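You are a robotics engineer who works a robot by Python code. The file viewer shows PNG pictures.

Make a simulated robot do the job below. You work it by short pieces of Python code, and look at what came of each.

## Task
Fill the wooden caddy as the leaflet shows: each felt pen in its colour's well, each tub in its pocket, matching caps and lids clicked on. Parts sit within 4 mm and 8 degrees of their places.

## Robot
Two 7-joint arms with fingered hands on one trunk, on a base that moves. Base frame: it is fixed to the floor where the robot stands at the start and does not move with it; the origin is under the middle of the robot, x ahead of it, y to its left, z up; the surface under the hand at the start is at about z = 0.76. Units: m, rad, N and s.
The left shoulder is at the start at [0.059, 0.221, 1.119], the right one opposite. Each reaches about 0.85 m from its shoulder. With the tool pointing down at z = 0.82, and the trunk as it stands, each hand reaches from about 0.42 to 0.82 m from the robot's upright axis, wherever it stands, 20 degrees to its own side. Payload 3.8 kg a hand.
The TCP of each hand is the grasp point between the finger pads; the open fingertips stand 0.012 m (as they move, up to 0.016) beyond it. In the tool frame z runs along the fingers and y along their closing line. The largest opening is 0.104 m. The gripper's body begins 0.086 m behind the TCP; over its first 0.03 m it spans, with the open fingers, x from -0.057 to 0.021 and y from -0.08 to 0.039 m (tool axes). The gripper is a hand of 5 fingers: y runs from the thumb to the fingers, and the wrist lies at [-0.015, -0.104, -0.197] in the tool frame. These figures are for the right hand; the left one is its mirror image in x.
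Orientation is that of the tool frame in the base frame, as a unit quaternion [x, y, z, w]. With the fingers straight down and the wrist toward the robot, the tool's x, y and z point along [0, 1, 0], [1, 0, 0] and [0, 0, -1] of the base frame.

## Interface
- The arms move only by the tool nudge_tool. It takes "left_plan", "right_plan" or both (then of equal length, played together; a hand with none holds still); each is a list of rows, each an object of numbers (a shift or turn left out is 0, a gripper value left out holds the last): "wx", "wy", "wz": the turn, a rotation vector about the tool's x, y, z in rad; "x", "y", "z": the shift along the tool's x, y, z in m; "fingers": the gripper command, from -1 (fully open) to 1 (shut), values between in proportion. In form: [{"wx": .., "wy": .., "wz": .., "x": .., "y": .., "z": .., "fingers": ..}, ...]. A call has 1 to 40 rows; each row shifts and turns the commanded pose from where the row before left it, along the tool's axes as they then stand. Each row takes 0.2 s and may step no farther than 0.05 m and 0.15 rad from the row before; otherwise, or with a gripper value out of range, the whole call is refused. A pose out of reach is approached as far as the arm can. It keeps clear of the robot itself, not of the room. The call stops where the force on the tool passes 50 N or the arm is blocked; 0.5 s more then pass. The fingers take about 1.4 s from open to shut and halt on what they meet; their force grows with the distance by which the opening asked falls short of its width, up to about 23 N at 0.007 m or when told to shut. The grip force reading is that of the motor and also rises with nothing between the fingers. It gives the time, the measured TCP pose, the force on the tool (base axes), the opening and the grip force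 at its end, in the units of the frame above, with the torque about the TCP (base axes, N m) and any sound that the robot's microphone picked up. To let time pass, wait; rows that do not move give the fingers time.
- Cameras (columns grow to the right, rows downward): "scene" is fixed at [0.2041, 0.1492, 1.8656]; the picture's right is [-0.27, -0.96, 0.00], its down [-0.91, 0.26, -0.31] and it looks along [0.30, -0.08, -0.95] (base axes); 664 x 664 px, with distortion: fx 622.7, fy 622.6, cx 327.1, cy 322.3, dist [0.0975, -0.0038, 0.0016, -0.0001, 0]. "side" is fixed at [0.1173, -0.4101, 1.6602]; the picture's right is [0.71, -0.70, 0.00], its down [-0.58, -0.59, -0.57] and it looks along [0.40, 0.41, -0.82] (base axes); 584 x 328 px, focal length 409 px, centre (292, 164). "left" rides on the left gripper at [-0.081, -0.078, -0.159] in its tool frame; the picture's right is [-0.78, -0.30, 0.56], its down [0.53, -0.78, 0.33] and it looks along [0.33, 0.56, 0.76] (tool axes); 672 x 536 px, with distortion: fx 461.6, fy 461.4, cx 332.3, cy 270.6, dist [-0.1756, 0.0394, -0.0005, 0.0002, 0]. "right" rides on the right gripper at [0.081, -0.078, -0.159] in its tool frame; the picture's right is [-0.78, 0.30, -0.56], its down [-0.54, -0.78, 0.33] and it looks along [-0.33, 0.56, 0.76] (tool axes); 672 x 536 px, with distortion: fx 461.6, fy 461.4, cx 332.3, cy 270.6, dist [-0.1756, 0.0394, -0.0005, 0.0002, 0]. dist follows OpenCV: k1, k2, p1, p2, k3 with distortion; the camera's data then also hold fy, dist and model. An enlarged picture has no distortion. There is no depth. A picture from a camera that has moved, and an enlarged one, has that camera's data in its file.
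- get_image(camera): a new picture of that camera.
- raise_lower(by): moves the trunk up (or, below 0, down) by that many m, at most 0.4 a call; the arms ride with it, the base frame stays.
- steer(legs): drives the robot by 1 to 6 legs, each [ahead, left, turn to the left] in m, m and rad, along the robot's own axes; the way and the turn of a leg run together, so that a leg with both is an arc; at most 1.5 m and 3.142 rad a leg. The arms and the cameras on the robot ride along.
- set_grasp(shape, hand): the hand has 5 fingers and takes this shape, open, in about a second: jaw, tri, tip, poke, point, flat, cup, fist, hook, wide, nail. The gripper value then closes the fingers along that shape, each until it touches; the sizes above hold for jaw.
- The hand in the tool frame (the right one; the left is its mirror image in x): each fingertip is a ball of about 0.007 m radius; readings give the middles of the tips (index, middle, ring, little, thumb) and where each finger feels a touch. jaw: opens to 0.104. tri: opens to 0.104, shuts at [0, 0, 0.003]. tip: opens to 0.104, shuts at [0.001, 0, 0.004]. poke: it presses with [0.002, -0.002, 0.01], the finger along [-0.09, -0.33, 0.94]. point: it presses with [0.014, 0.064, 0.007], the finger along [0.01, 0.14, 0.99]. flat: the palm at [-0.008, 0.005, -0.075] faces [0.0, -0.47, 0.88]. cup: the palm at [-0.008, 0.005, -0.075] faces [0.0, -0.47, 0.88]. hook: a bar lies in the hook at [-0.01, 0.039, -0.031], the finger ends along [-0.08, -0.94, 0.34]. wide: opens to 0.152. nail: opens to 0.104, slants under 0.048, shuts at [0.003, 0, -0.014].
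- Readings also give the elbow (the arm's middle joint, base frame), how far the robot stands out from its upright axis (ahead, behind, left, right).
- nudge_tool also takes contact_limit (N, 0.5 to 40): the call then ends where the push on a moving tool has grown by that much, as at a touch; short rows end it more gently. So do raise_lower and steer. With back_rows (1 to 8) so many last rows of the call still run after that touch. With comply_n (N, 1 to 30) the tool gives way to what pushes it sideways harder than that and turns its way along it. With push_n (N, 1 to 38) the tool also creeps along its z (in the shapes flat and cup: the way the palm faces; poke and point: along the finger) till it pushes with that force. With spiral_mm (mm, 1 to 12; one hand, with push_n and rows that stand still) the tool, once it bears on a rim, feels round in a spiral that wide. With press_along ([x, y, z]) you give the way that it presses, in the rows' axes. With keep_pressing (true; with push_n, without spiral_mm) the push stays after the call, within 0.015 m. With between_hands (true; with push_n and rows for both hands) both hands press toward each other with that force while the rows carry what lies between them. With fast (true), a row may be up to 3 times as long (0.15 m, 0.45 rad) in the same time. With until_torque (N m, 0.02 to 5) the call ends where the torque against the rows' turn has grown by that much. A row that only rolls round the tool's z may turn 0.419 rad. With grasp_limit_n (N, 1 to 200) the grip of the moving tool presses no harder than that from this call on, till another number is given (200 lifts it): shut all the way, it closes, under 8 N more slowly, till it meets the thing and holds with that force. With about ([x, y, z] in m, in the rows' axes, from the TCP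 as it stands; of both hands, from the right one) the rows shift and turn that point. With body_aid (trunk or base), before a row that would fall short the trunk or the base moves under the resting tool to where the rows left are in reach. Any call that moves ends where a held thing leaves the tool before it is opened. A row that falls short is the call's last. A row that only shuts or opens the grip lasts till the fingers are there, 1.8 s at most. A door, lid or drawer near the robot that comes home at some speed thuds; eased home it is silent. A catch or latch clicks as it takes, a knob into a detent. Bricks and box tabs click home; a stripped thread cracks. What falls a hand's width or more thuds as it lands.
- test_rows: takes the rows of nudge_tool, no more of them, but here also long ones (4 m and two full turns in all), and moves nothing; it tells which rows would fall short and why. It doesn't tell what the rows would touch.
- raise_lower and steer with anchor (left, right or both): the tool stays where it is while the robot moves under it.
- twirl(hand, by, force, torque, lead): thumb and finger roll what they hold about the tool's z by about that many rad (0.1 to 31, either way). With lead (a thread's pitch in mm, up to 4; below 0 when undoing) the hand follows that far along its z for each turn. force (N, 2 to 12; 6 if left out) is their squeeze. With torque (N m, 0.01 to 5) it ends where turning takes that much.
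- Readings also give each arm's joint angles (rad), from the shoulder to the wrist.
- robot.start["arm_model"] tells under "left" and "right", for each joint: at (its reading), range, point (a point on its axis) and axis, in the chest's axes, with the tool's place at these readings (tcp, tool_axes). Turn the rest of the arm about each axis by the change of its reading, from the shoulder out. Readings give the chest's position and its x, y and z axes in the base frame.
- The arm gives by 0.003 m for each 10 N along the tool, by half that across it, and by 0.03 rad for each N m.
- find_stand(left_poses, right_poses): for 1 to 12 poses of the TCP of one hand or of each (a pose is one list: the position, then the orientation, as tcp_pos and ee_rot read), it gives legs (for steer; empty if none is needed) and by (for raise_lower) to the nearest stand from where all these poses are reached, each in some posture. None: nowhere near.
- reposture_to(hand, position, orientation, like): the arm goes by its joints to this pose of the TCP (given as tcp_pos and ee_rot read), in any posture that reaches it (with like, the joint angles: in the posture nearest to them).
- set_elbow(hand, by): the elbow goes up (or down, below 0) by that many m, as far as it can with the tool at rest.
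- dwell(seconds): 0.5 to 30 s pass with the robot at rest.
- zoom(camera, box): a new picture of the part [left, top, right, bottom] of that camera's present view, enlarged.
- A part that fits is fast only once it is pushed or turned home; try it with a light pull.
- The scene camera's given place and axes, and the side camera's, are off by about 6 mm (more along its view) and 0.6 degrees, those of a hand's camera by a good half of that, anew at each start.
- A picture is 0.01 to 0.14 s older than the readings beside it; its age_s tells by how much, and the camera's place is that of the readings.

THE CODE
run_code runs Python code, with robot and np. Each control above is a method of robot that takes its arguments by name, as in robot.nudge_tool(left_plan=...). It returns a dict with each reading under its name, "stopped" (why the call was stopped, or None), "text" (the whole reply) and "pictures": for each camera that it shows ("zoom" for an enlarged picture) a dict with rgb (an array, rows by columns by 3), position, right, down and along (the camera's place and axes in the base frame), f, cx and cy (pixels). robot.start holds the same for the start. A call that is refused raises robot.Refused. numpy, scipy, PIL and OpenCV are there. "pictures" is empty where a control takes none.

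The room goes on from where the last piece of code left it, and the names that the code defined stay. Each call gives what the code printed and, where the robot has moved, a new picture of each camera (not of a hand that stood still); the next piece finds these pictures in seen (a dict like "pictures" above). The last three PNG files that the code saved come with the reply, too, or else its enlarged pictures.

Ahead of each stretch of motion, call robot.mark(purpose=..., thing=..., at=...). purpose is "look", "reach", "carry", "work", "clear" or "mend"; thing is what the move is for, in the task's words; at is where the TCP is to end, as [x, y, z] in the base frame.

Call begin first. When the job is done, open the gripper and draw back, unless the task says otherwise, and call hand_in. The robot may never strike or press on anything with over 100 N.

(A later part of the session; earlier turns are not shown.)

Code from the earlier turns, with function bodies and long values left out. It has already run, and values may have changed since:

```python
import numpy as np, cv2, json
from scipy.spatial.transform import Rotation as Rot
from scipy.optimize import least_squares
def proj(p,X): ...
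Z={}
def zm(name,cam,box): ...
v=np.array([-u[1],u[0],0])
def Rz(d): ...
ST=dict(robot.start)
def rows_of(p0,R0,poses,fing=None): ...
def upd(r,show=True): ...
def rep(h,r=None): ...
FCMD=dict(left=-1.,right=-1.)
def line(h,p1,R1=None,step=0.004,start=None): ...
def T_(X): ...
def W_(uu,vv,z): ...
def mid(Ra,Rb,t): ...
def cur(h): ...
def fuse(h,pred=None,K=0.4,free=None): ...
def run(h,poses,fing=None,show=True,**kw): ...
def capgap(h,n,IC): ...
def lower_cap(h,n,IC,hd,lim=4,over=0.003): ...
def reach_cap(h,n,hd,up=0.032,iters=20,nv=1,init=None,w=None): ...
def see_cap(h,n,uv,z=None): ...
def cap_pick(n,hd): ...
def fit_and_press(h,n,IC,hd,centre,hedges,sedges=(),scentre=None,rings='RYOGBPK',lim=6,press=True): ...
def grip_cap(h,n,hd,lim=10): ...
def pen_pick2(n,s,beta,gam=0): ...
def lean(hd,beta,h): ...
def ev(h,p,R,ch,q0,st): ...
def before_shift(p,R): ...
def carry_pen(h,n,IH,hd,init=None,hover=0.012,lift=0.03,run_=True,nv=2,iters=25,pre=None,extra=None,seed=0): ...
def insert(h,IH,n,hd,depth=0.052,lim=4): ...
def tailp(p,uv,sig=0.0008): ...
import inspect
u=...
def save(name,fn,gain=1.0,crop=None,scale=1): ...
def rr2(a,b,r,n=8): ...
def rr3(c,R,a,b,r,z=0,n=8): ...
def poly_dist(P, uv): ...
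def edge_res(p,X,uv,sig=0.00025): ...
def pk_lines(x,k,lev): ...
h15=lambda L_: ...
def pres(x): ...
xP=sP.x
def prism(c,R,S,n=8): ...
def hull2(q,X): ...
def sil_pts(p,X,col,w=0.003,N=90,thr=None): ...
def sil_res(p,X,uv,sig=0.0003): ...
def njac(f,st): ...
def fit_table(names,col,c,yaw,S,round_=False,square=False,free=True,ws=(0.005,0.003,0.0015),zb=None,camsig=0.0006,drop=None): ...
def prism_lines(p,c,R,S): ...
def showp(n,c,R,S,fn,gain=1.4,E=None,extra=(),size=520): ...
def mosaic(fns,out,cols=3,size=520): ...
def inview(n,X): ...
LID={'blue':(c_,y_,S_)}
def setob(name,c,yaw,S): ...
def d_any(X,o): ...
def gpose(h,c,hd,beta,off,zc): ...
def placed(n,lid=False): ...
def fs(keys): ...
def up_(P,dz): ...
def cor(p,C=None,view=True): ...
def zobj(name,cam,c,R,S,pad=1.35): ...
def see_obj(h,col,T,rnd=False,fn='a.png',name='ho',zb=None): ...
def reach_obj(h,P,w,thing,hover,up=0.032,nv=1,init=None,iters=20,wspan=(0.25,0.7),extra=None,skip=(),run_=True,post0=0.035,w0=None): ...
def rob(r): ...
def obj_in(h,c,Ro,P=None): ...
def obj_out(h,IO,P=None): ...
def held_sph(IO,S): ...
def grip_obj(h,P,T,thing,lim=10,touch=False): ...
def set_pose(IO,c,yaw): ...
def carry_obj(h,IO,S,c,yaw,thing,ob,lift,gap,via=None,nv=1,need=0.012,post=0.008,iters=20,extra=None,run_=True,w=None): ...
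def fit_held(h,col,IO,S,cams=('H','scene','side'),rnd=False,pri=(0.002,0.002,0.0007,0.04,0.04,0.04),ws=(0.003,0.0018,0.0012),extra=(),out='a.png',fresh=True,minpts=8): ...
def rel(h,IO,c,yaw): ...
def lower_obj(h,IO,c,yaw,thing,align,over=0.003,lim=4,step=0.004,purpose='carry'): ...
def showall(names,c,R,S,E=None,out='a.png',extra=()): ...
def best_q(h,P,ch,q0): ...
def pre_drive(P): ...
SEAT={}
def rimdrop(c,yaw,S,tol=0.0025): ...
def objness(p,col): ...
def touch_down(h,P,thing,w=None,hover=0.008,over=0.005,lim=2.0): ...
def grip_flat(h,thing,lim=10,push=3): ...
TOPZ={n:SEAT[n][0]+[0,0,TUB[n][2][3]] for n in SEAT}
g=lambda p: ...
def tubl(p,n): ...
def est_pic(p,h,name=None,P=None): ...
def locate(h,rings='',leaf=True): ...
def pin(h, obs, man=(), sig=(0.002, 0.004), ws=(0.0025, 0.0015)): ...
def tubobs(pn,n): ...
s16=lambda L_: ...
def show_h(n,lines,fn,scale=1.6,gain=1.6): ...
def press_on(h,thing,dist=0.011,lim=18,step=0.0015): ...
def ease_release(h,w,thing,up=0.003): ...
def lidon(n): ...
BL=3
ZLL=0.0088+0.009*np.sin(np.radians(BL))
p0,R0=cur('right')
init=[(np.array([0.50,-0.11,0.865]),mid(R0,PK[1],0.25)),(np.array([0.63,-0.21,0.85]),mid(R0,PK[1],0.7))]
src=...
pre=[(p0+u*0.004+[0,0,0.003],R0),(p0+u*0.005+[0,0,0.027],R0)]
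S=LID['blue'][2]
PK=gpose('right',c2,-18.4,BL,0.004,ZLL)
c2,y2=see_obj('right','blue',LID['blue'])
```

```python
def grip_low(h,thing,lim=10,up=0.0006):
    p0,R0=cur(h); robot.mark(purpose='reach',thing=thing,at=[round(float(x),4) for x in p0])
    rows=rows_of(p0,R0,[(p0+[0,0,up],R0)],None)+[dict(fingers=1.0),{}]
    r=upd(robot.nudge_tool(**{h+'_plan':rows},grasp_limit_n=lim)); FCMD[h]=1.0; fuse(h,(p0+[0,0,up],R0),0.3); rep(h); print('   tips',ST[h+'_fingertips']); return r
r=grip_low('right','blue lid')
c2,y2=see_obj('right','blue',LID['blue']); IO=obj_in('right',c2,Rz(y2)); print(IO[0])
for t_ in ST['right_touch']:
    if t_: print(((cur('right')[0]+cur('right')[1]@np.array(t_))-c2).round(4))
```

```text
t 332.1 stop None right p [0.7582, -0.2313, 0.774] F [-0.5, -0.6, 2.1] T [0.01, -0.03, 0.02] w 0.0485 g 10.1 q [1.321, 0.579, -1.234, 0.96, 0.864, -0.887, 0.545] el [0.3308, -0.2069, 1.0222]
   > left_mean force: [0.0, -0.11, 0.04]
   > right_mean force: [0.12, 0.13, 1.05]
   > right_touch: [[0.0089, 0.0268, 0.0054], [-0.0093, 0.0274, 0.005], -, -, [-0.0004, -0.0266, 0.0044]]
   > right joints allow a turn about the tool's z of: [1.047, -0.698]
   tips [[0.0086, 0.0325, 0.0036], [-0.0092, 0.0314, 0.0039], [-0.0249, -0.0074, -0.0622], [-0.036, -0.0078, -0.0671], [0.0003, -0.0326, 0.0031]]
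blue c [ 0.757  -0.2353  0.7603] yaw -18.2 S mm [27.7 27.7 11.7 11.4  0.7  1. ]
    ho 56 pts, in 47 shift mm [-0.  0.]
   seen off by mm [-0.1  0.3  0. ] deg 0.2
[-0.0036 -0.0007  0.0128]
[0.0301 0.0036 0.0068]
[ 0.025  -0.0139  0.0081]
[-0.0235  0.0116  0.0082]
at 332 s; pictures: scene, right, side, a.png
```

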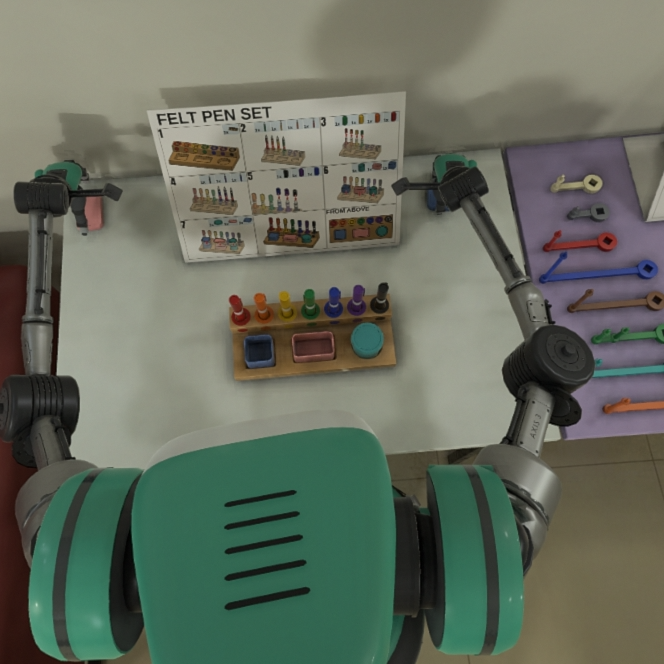

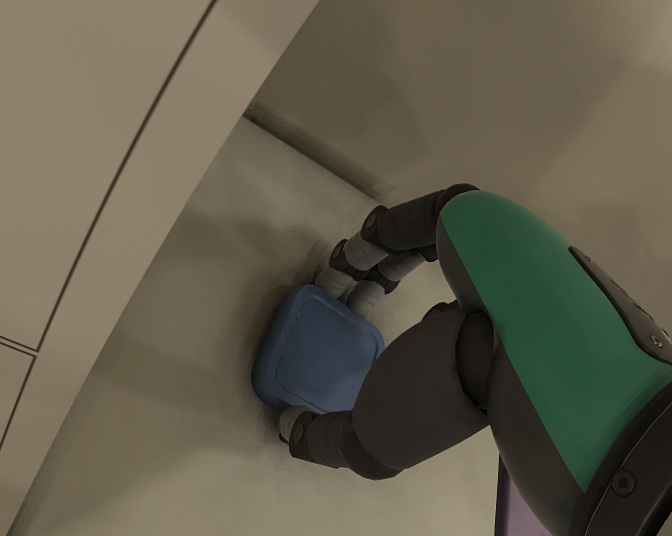

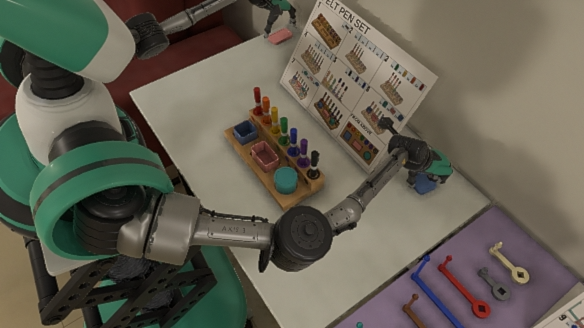

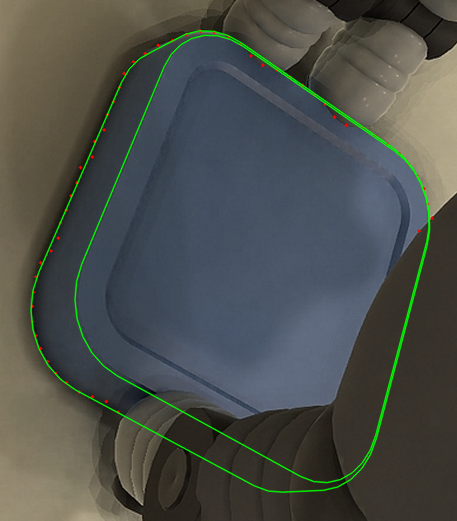

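```python
p0,R0=cur('right'); YB=SEAT['blue'][1]+90; Pp=set_pose(IO,TOPZ['blue'],YB)
via=[(np.array([0.62,-0.20,0.83]),mid(R0,Pp[1],0.25)),(W_(0.17,-0.08,0.87),mid(R0,Pp[1],0.6)),(W_(-0.01,-0.078,0.865),mid(R0,Pp[1],0.95))]
if carry_obj('right',IO,S,TOPZ['blue'],YB,'blue lid','bluelid',0.02,0.007,via=via,need=0.022,post=0.012,iters=30):
    c_,R_=obj_out('right',IO)
    zobj('h1','right',c_-[0,0,0.02],R_,(S[0],S[1],S[2],0.032,0,0),pad=1.15); show_h('h1',prism_lines(Z['h1'],c_,R_,S)+tubl(Z['h1'],'blue')[:1]+[pk_lines(xP,0,'o')],'a.png')
    for cam in ('scene','side'): zobj('f_'+cam,cam,c_,R_,S)
    showall(['f_scene','f_side'],c_,R_,S,out='c.png')
```

```text
cost 35.2 via [[0.608, -0.175, 0.807], [0.486, -0.096, 0.856], [0.455, 0.065, 0.878]]
23 rows; every row is in reach | model: err 0.0001 margin 0.19 min elbow z 1.000 min wrist z 0.983 q end [ 1.25  0.52 -1.35  1.93  1.34 -1.05 -0.37]
   clear mm: ['penR-curl 7 @19', 'bluetub-HELD 7 @19', 'bluetub-thumb 8 @19', 'penO-curl 9 @19', 'bluetub-fing 9 @19', 'block-HELD 15 @19']
     0 [ 1.34  0.58 -1.23  0.97  0.87 -0.91  0.54] el [ 0.33 -0.21  1.03] e 0.0000
     5 [ 1.27  0.92 -1.22  1.48  1.15 -0.95  0.08] el [ 0.25 -0.27  1.04] e 0.0000
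     10 [ 1.19  1.35 -1.19  2.12  1.4  -0.96 -0.07] el [ 0.14 -0.31  1.08] e 0.0000
     15 [ 1.24  1.11 -1.19  2.32  1.5  -1.08 -0.21] el [ 0.21 -0.29  1.06] e 0.0000
     20 [ 1.28  0.52 -1.33  1.94  1.36 -1.08 -0.35] el [ 0.34 -0.19  1.01] e 0.0000
     21 [ 1.26  0.52 -1.34  1.94  1.35 -1.06 -0.36] el [ 0.33 -0.19  1.  ] e 0.0000
t 336.9 stop None right p [0.5217, 0.1908, 0.8346] F [0.0, -0.1, -0.5] T [-0.01, 0.03, 0.04] w 0.0485 g 9.9 q [1.272, 0.524, -1.351, 1.937, 1.351, -1.061, -0.356] el [0.3387, -0.1901, 1.0014]
   > right_touch: [[0.0087, 0.0266, 0.0052], [-0.0097, 0.0271, 0.005], -, -, [0.001, -0.0267, 0.0029]]
   > right joints allow a turn about the tool's z of: [2.967, -2.793]
   est-aim mm [0.5 0.3 1.3] deg [-0.16  0.08  0.  ]
at 337 s; pictures: scene, right, side, a.png, c.png
```

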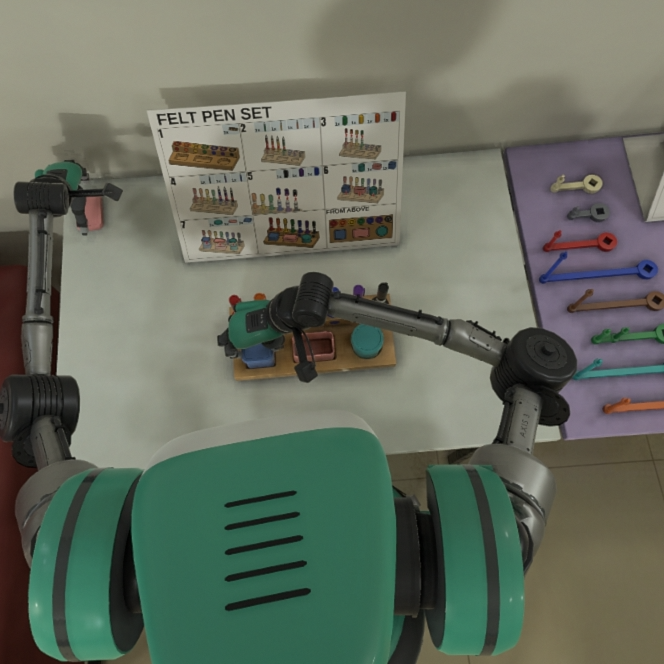

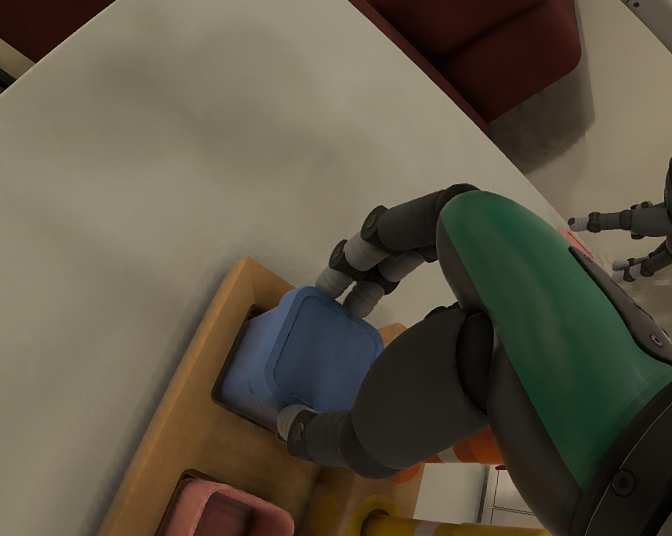

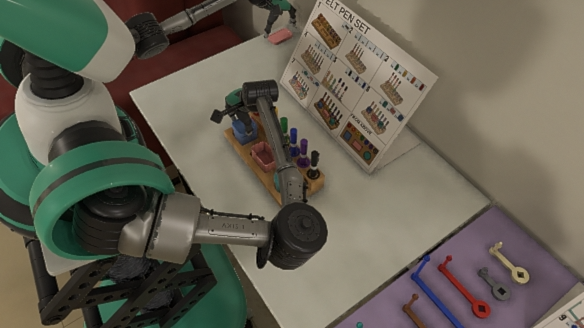

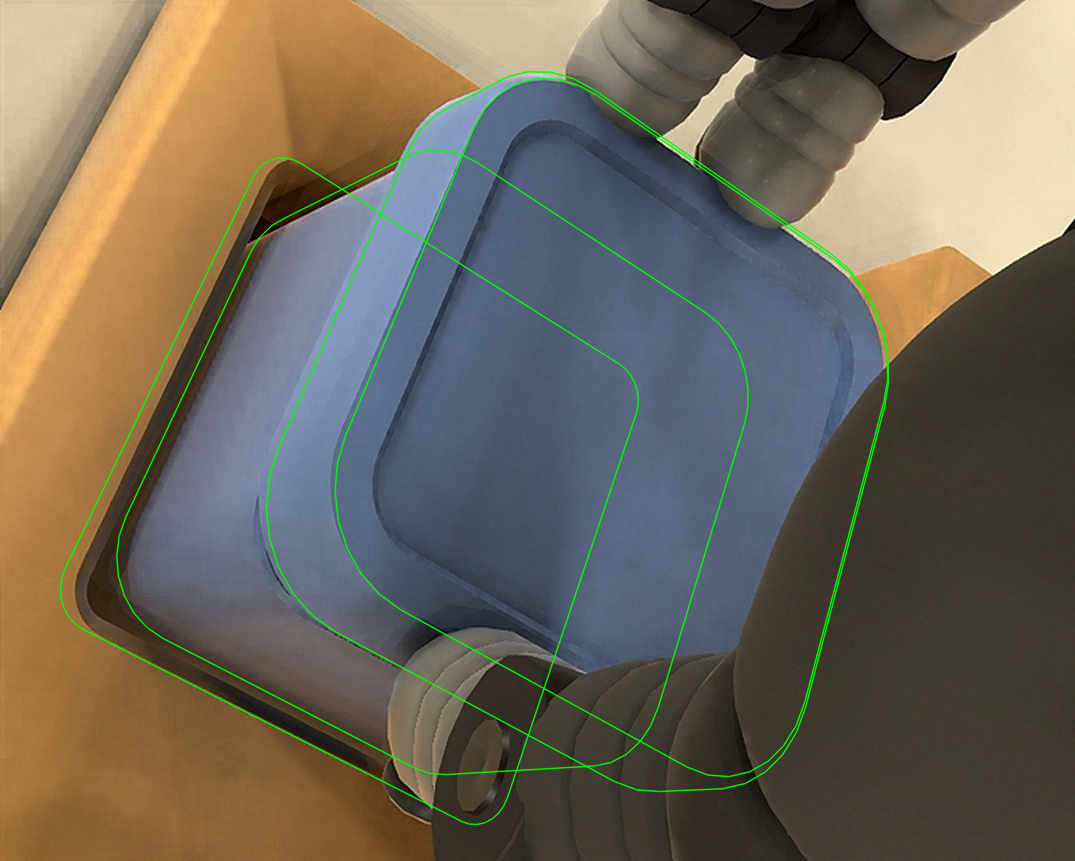

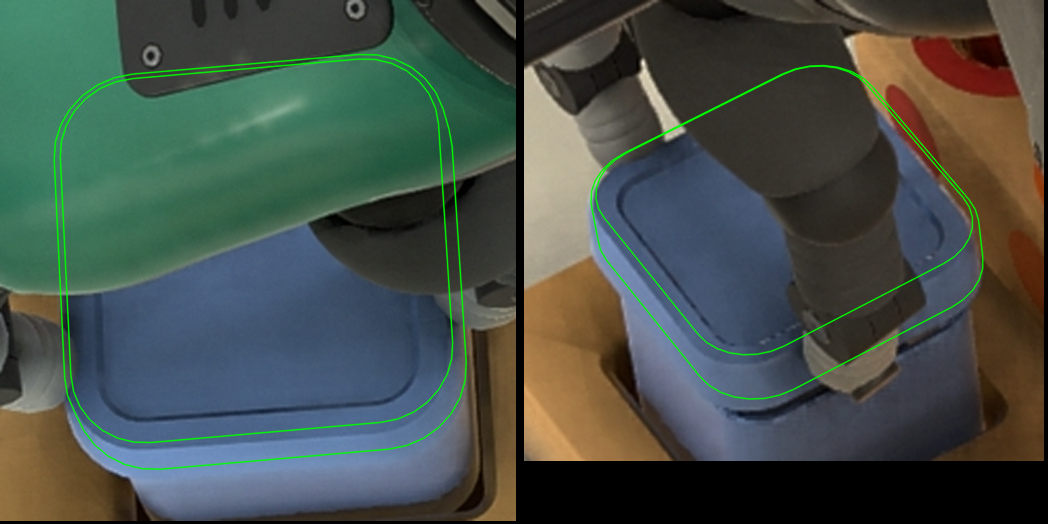

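```python
def mos2pic(n,c,R,S,pts,i=0,size=520):
    z=Z[n]; P=proj(cor(z),prism(c,R,S)); lo=np.maximum(P.min(0)-25,0); hi=np.minimum(P.max(0)+25,z['rgb'].shape[1::-1]); sc=size/max(hi-lo); lo=np.floor(lo)
    return [((x-i*(size+4)+0.5)/sc-0.5+lo[0],(y+0.5)/sc-0.5+lo[1]) for x,y in pts]
def lid_ring(c,R,S,lev):
    a,b,r,hh,cb,ct=S; n=16 if r>=min(a,b)-1e-6 else 8
    return {'top':lambda:rr3(c,R,a-ct,b-ct,r-ct,hh,n),'bot':lambda:rr3(c,R,a-cb/2,b-cb/2,r-cb/2,cb/2,n)}[lev]()
def fit_lid(h,IO,S,man,pri=(0.002,0.002,0.001,0.04,0.04,0.03)):
    c0,R0=obj_out(h,IO); piv=R0@np.array([0,0,S[3]*0.7])
    def unp(x): dR=Rot.from_rotvec(x[3:6]).as_matrix(); return c0+piv+x[:3]-dR@piv,dR@R0
    def f(x):
        c,R=unp(x); o=[x/np.array(pri)]
        for n,lev,uv in man: o.append(rob(sil_res(Z[n],prism(c,R,S),np.array(uv,float)) if lev=='sil' else edge_res(Z[n],lid_ring(c,R,S,lev),uv,0.0003))*(1 if Z[n].get('est') else 0.7))
        return np.concatenate(o)
    x=least_squares(f,np.zeros(6),x_scale=[.001]*3+[.03]*3,jac=njac(f,np.r_[[1e-4]*3,[3e-3]*3]),max_nfev=30).x
    print('   lid fit mm',(x[:3]*1000).round(1),'deg',np.degrees(x[3:]).round(1),'res',f(x)[6:].round(1)); return obj_in(h,*unp(x))
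cm,Rm_=c_.copy(),R_.copy()
mS=[('f_scene','top',mos2pic('f_scene',cm,Rm_,S,[(200,443),(300,435),(380,429),(110,438)])),('f_scene','sil',mos2pic('f_scene',cm,Rm_,S,[(67,420),(85,455),(120,475),(463,335),(464,380)])),
    ('f_side','sil',mos2pic('f_side',cm,Rm_,S,[(591,205),(591,240),(606,275),(982,260),(978,225),(950,185),(900,127),(675,137)],1)),('f_side','bot',mos2pic('f_side',cm,Rm_,S,[(735,409),(765,410),(795,402),(910,347),(955,320)],1))]
zm('h2','right',[150,455,320,536]); est_pic(Z['h2'],'right','h2')
man=[('h1',tubobs('h1','blue')[2],s16([(300,220),(345,197),(390,174)]),True),('h1',pk_lines(xP,0,'o'),s16([(283,161),(260,185),(150,420),(80,570),(76,595),(88,622),(200,683),(360,764)]),False)]
pin('right',[tubobs('h2','pink')],man)
mH=[('h1','top',s16([(500,88),(470,130),(420,250),(340,435),(331,480),(345,555),(380,595)])),('h1','sil',s16([(440,108),(470,95),(530,75),(680,155),(800,240),(850,275),(880,335)])),('h1','bot',s16([(260,500),(266,550),(290,592)]))]
IO=fit_lid('right',IO,S,mH+mS); rel('right',IO,TOPZ['blue'],YB); c_,R_=obj_out('right',IO)
show_h('h1',prism_lines(Z['h1'],c_,R_,S)+tubl(Z['h1'],'blue')[:1]+[pk_lines(xP,0,'o')],'a.png')
showall(['f_scene','f_side'],c_,R_,S,out='c.png',extra=[rr3(SEAT['blue'][0],Rz(SEAT['blue'][1]),0.025,0.025,0.009,0.0413)])
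```

```text
pinned: mm [-1.2 -0.  -1. ] deg [ 0.01  0.01 -0.02] [11] rms 0.48
   lid fit mm [ 0.2  0.2 -1.2] deg [ 0.4 -0.1 -0.2] res [ 1.  -0.1 -0.4 -0.  -0.3 -0.  -0.8  0.9  0.2 -0.5 -0.4 -0.7  0.6  0.5  1.   1.1  0.3 -0.9 -0.9 -0.9 -0.9  1.1  1.2  0.7 -0.4 -0.6 -0.9  0.4  0.2  1.   1.1
  1.1  1.  -0.6  0.2  0.5  0.8  1.1  0.9]
   rel. to place: u,v,z mm [-0.4 -0.6  6.1] tilt u,v, yaw deg [ 0.   0.3 -0.2]
at 337 s; pictures: a.png, c.png
```

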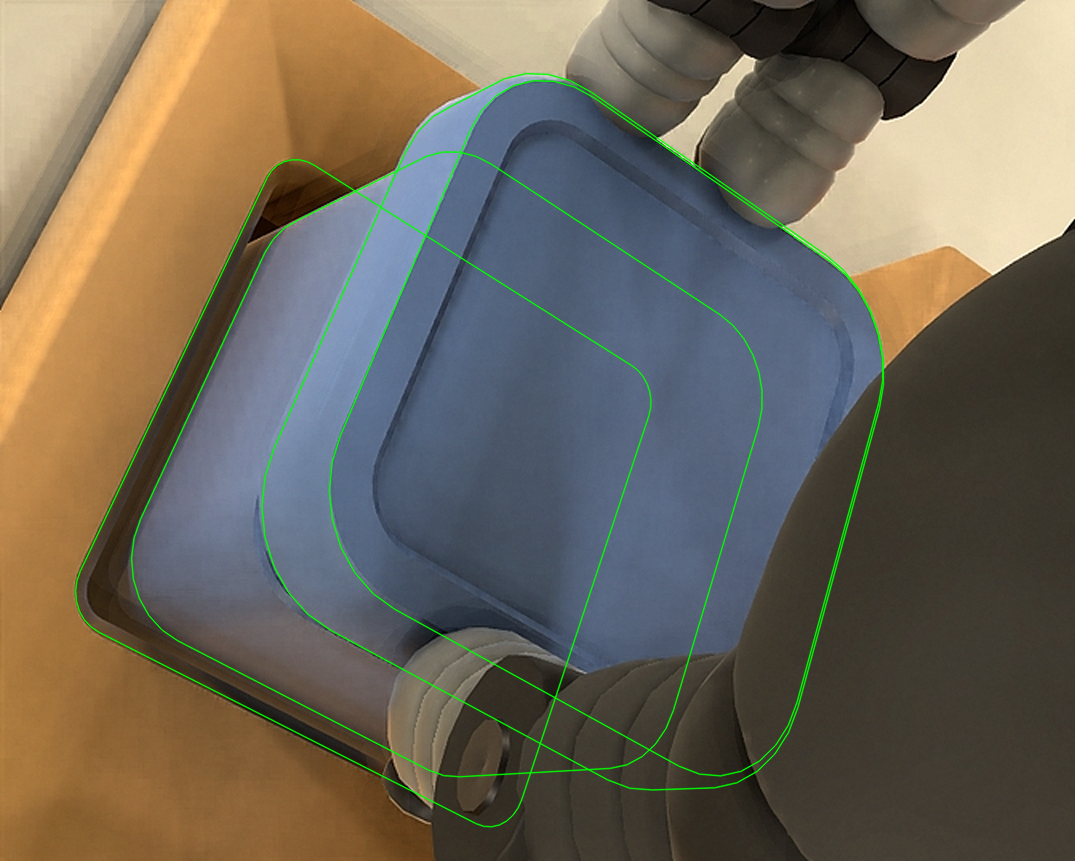

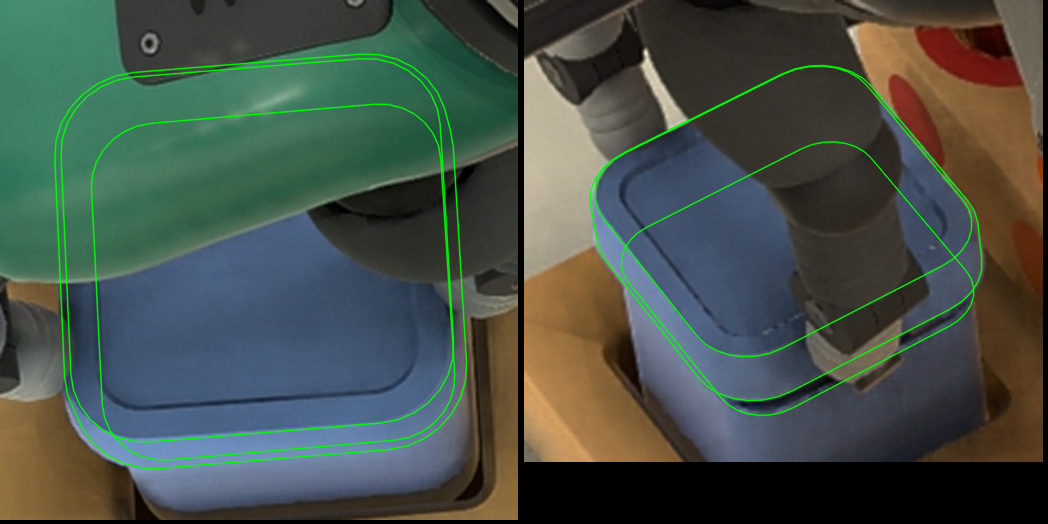

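```python
r=lower_obj('right',IO,TOPZ['blue']-[0,0,0.005],YB,'blue lid',0.007,over=0.004,lim=4,step=0.002)
dep=TOPZ['blue'][2]-obj_out('right',IO)[0][2]; print('depth mm',round(dep*1000,1),'heard' in r['text'])
if dep>0.003 and 'heard' not in r['text']:
    r=press_on('right','blue lid',dist=0.011,lim=20)
rel('right',IO,TOPZ['blue'],YB)
c_=TOPZ['blue']-[0,0,0.009]
for cam in ('right','scene','side'): zobj('f_'+cam,cam,c_,Rz(YB),S)
showall(['f_right','f_scene','f_side'],c_,Rz(YB),S)
```

```text
t 338.9 stop stopped in row 8 (right hand): the force on the tool changed by as much as was asked; the commanded pose now lies on the row's line, as far along as the tool got right p [0.5222, 0.1918, 0.8266] F [-0.4, -0.2, 1.4] T [0.0, 0.01, -0.02] w 0.0484 g 10.0 q [1.262, 0.52, -1.356, 1.925, 1.34, -1.052, -0.365] el [0.3349, -0.1894, 1.003]
   > right_touch: [[0.0093, 0.0267, 0.0047], [-0.0089, 0.0267, 0.0057], -, -, [0.0005, -0.0268, 0.0038]]
   > right joints allow a turn about the tool's z of: [2.967, -2.793]
   > stopped in row 8 (right hand): the force on the tool changed by as much as was asked; the commanded pose now lies on the row's line, as far along as the tool got
   est-aim mm [0.7 0.8 8.4] deg [ 0.1  -0.02 -0.14]
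   rel. to place: u,v,z mm [-0.9  0.5  4.4] tilt u,v, yaw deg [-0.   0.1 -0.1]
depth mm 0.6 False
   rel. to place: u,v,z mm [-0.9  0.5 -0.6] tilt u,v, yaw deg [-0.   0.1 -0.1]
at 339 s; pictures: scene, right, side, a.png
```

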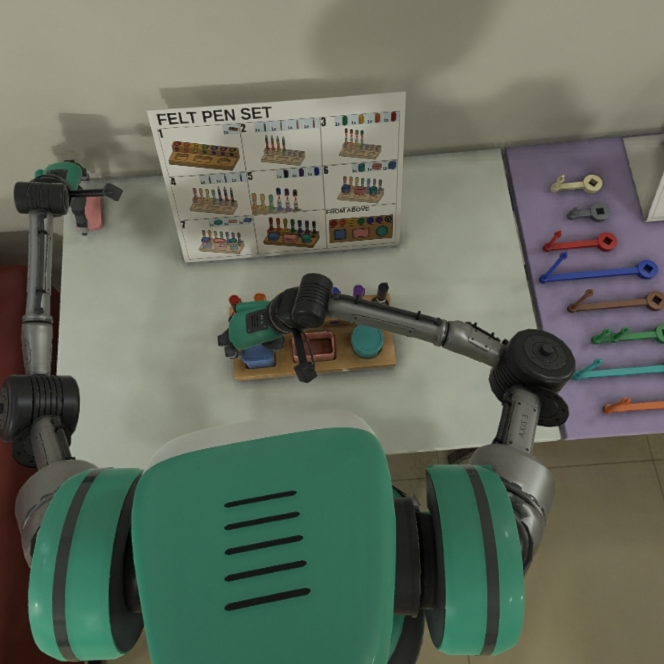

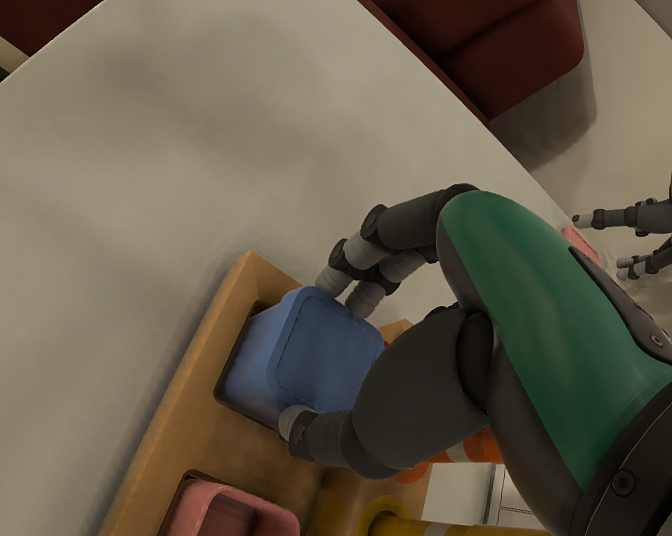

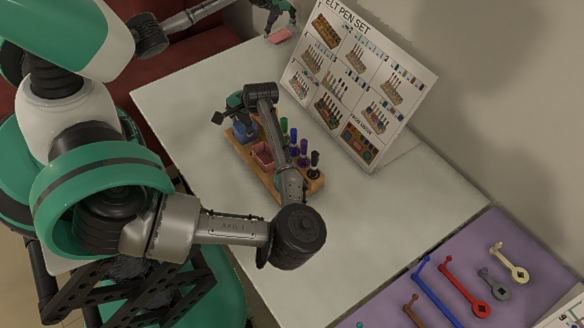

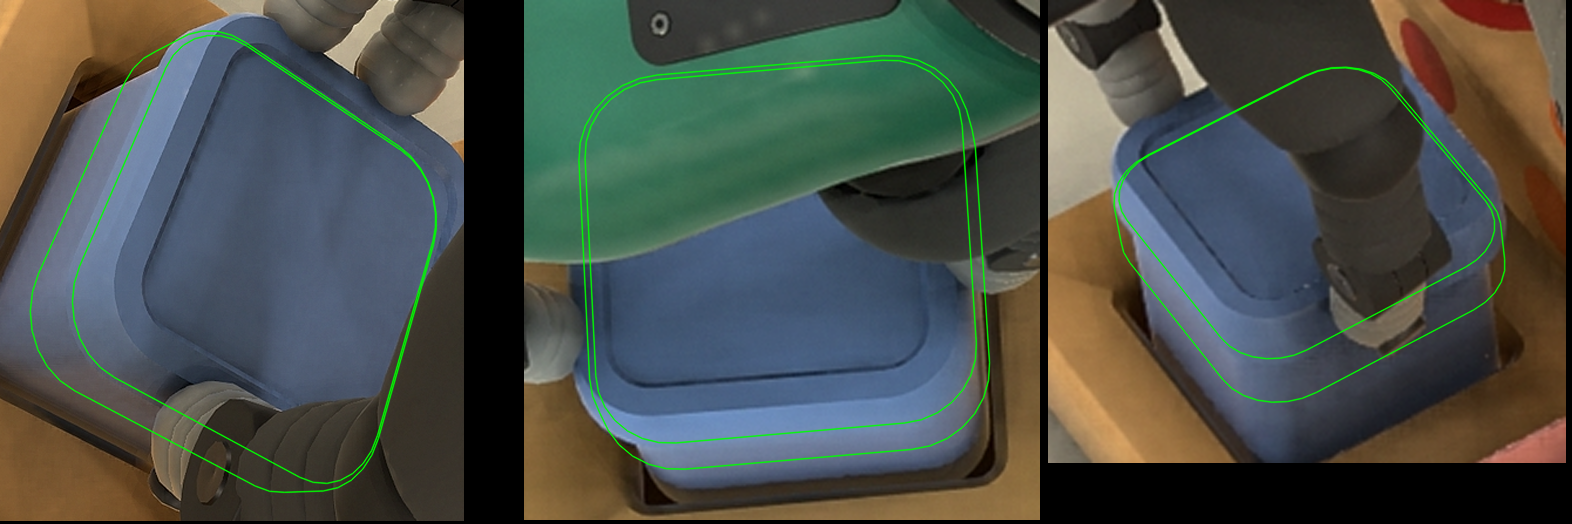

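```python
c_,R_=obj_out('right',IO)
zobj('h1','right',c_-[0,0,0.02],R_,(S[0],S[1],S[2],0.032,0,0),pad=1.15); show_h('h1',prism_lines(Z['h1'],c_,R_,S)+tubl(Z['h1'],'blue')[:1]+[pk_lines(xP,0,'o')],'a.png')
for cam in ('scene','side'): zobj('f_'+cam,cam,c_,R_,S)
cm,Rm_=c_.copy(),R_.copy()
show_h('f_scene',[],'b.png',scale=1.6); show_h('f_side',[],'c.png',scale=2.4)
```

```text
at 339 s; pictures: a.png, b.png, c.png
```

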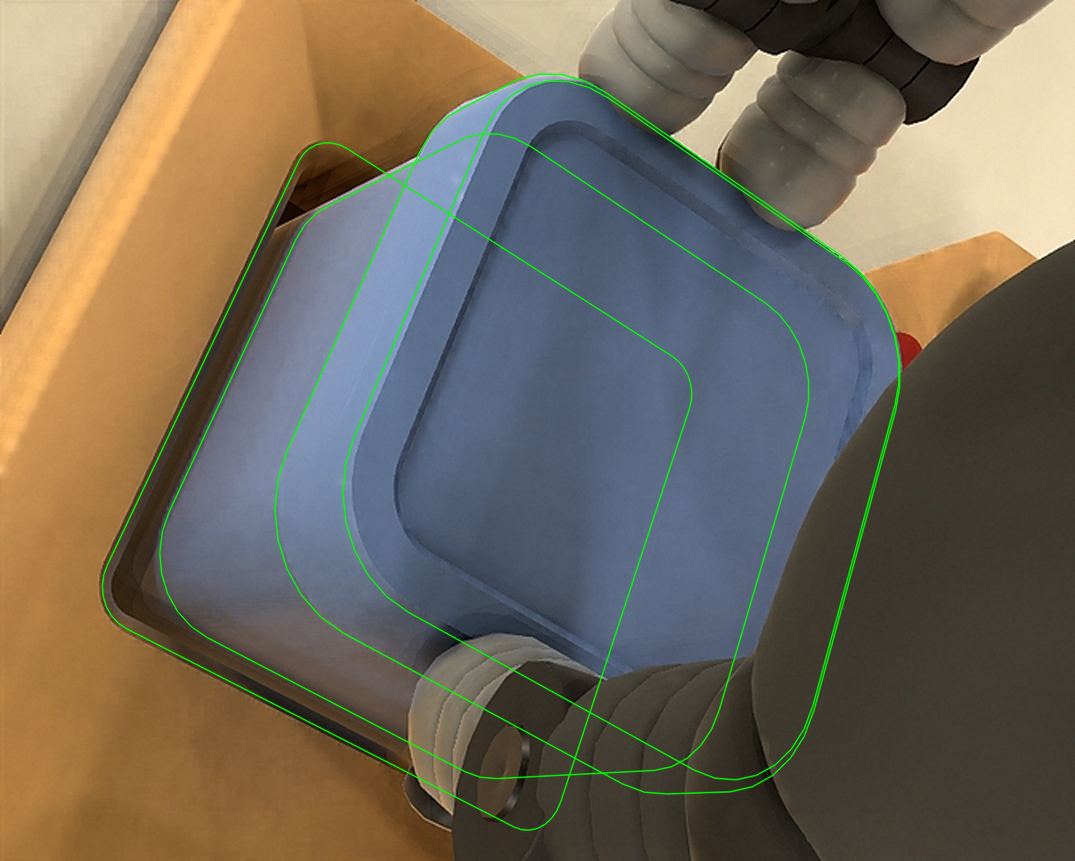

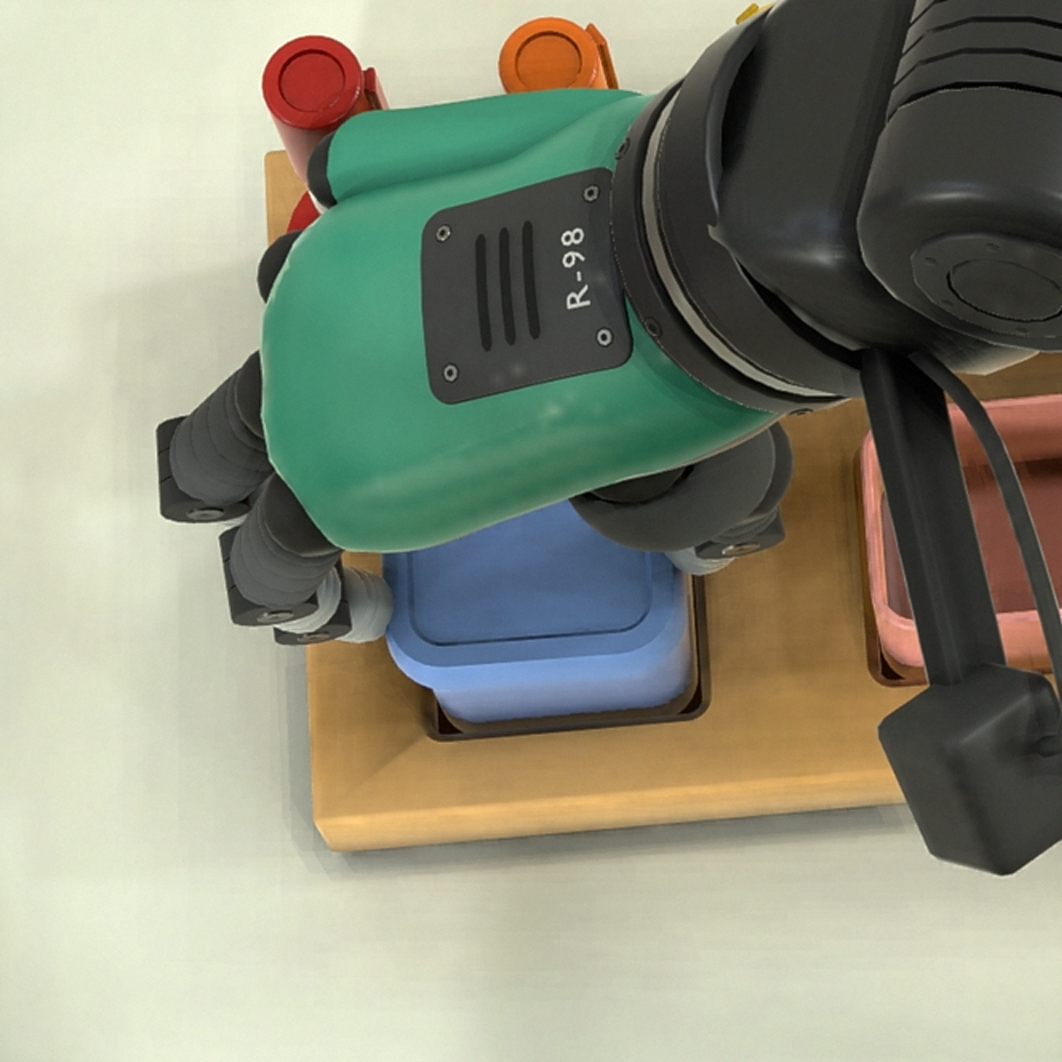

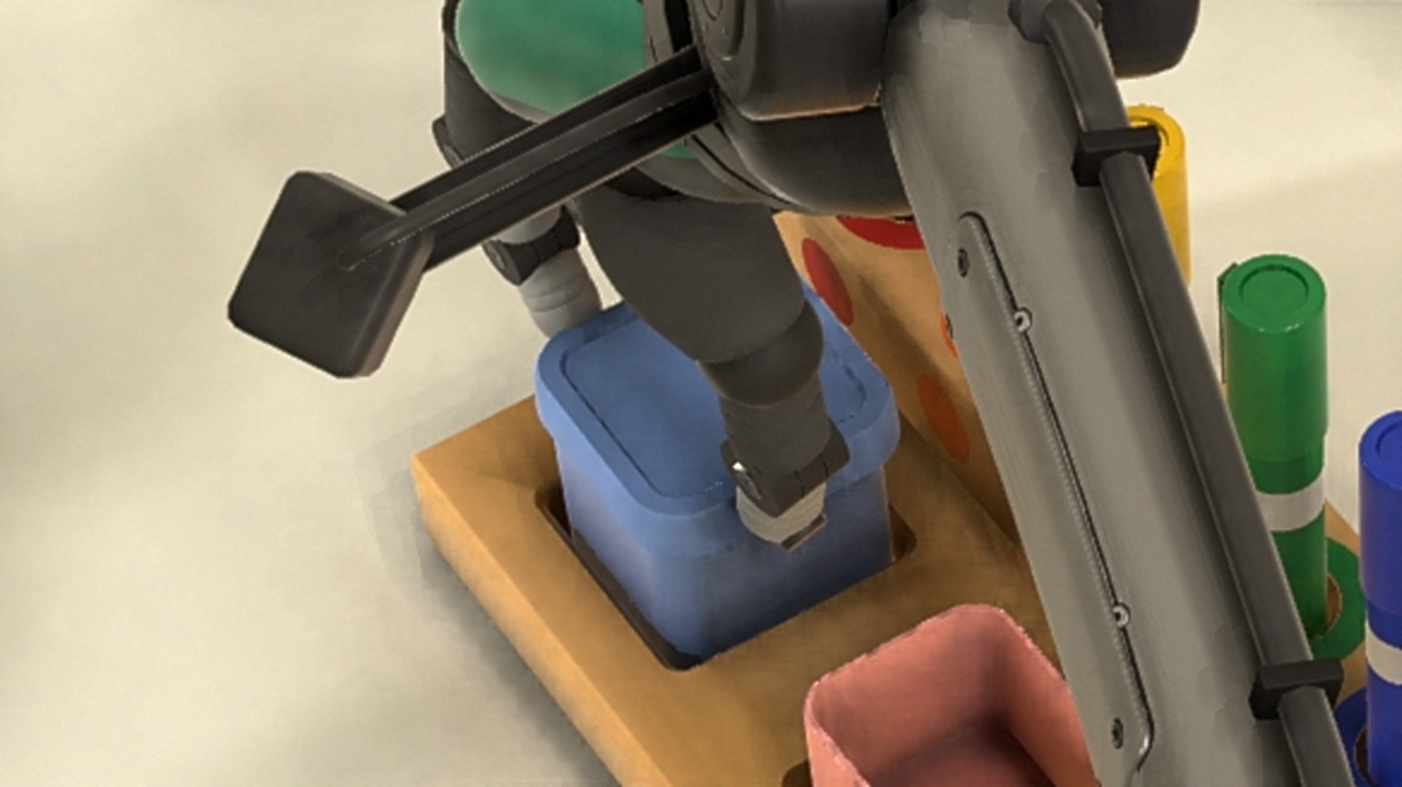

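```python
s24=lambda L_:[((x+0.5)/2.4-0.5,(y+0.5)/2.4-0.5) for x,y in L_]
zm('h2','right',[150,455,320,536]); est_pic(Z['h2'],'right','h2')
man=[('h1',tubobs('h1','blue')[2],s16([(330,202),(370,182),(412,161)]),True),('h1',pk_lines(xP,0,'o'),s16([(318,143),(295,165),(190,400),(103,570),(99,592),(112,620),(230,682),(380,762)]),False)]
pin('right',[tubobs('h2','pink')],man)
mH=[('h1','top',s16([(522,88),(492,130),(440,250),(360,435),(351,490),(365,555),(400,597)])),('h1','sil',s16([(455,108),(490,93),(550,74),(695,155),(815,240),(865,275),(897,340)]))]
mS=[('f_scene','top',s16([(450,665),(540,660),(620,655)])),('f_scene','sil',s16([(383,580),(392,650),(415,680)])),('f_side','sil',s24([(535,375),(536,410),(552,440),(560,335),(610,308),(860,345),(893,390),(899,430),(888,462)])),('f_side','bot',s24([(660,553),(690,557),(730,546)]))]
IO=fit_lid('right',IO,S,mH+mS); rel('right',IO,TOPZ['blue'],YB); c_,R_=obj_out('right',IO)
show_h('h1',prism_lines(Z['h1'],c_,R_,S)+tubl(Z['h1'],'blue')[:1]+[pk_lines(xP,0,'o')],'a.png')
showall(['f_scene','f_side'],c_,R_,S,out='c.png',extra=tubl(Z['f_side'],'blue')[:1])
```

```text
pinned: mm [ 0.4  0.2 -0.6] deg [ 0.02 -0.   -0.02] [10] rms 0.59
   lid fit mm [ 0.6  0.3 -0.3] deg [-0.4  0.6 -0.1] res [ 0.9 -0.5 -0.2  0.3 -0.3  0.2 -0.4  1.2  0.8  0.1 -0.4 -0.5  0.7  0.4 -0.9 -0.4  0.2 -0.6  0.1  0.3 -0.5  1.   1.  -0.8 -0.4  0.   0.3  0.7  0.8 -0.1 -0.1
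  0.4]
   rel. to place: u,v,z mm [-1.5  1.4 -1.5] tilt u,v, yaw deg [-0.5 -0.3 -0.3]
at 339 s; pictures: a.png, c.png
```

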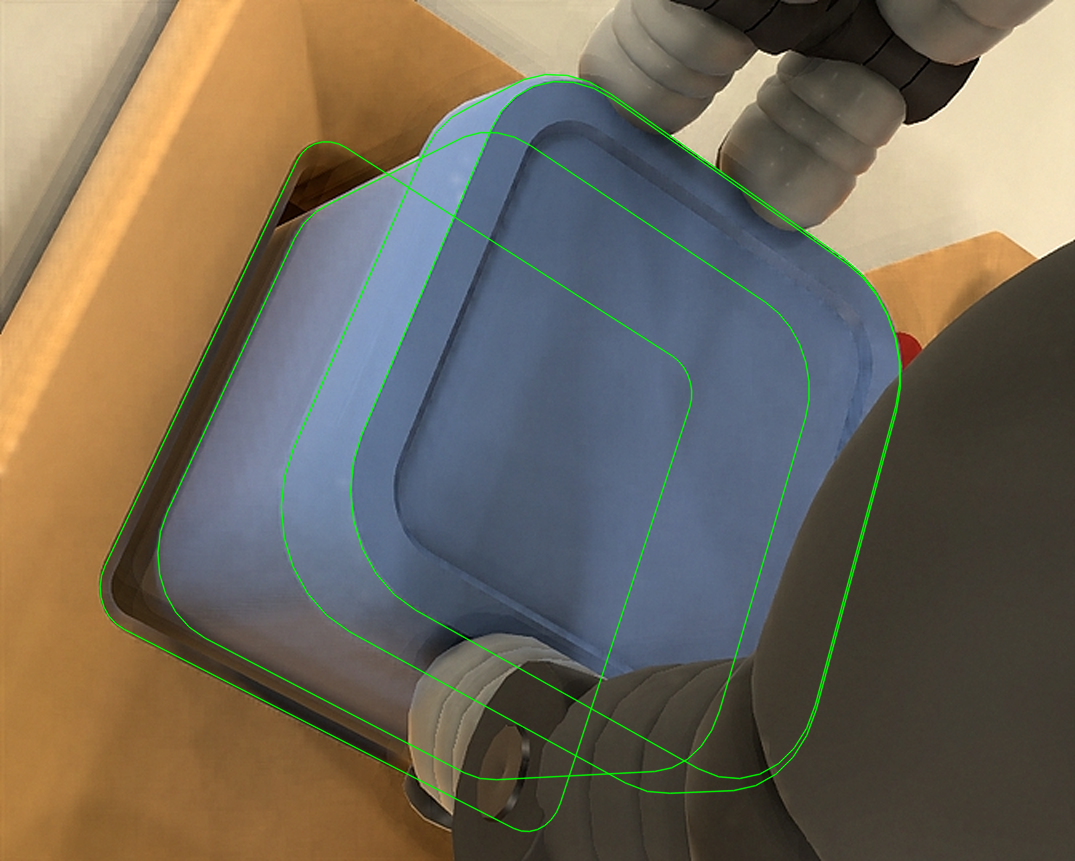

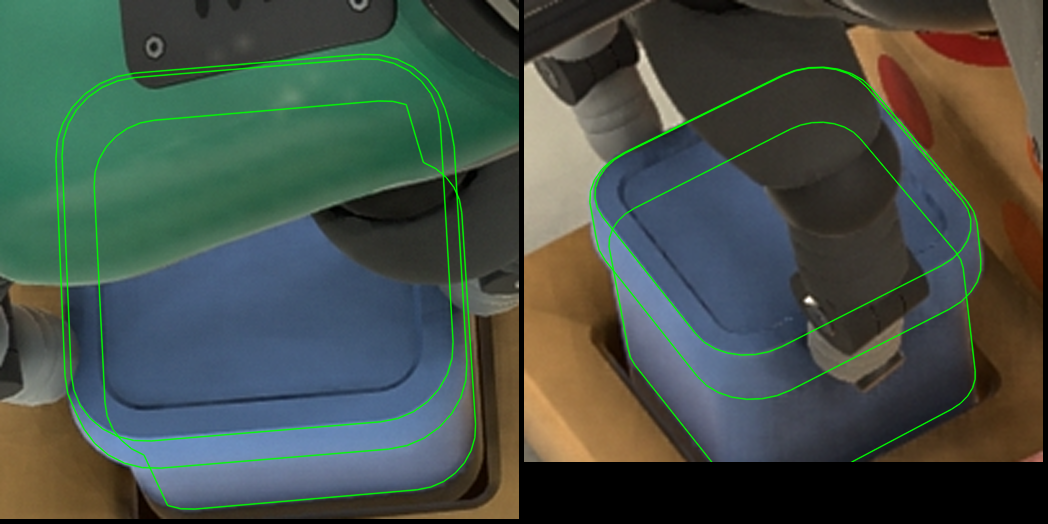

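```python
p0,R0=cur('right'); sh=u*0.0019-v*0.0018
robot.mark(purpose='carry',thing='blue lid',at=[round(float(x),4) for x in p0+sh-[0,0,0.003]])
ps=[(p0+sh*0.5,R0),(p0+sh,R0),(p0+sh-[0,0,0.0005],R0)]+line('right',p0+sh-[0,0,0.008],R0,0.0015,start=(p0+sh-[0,0,0.0005],R0))
r=run('right',ps,contact_limit=5); rel('right',IO,TOPZ['blue'],YB)
c_,R_=obj_out('right',IO)
zobj('h1','right',c_-[0,0,0.02],R_,(S[0],S[1],S[2],0.032,0,0),pad=1.15); show_h('h1',prism_lines(Z['h1'],c_,R_,S)+tubl(Z['h1'],'blue')[:1]+[pk_lines(xP,0,'o')],'a.png')
for cam in ('scene','side'): zobj('f_'+cam,cam,c_,R_,S)
showall(['f_scene','f_side'],c_,R_,S,out='c.png')
```

```text
t 341.1 stop None right p [0.5184, 0.1906, 0.8212] F [0.5, -0.9, 5.0] T [0.03, 0.02, -0.04] w 0.0484 g 9.8 q [1.246, 0.531, -1.365, 1.937, 1.323, -1.04, -0.363] el [0.3283, -0.1925, 0.9972]
   > right_touch: [[0.0085, 0.0267, 0.0047], [-0.0095, 0.0274, 0.0044], -, -, [0.0002, -0.027, 0.0039]]
   > right joints allow a turn about the tool's z of: [2.967, -2.793]
   est-aim mm [-0.6  0.4  1.3] deg [ 0.03 -0.06 -0.06]
   rel. to place: u,v,z mm [ 0.2 -1.1 -8.1] tilt u,v, yaw deg [-0.5 -0.3 -0.4]
at 341 s; pictures: scene, right, side, a.png, c.png
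```

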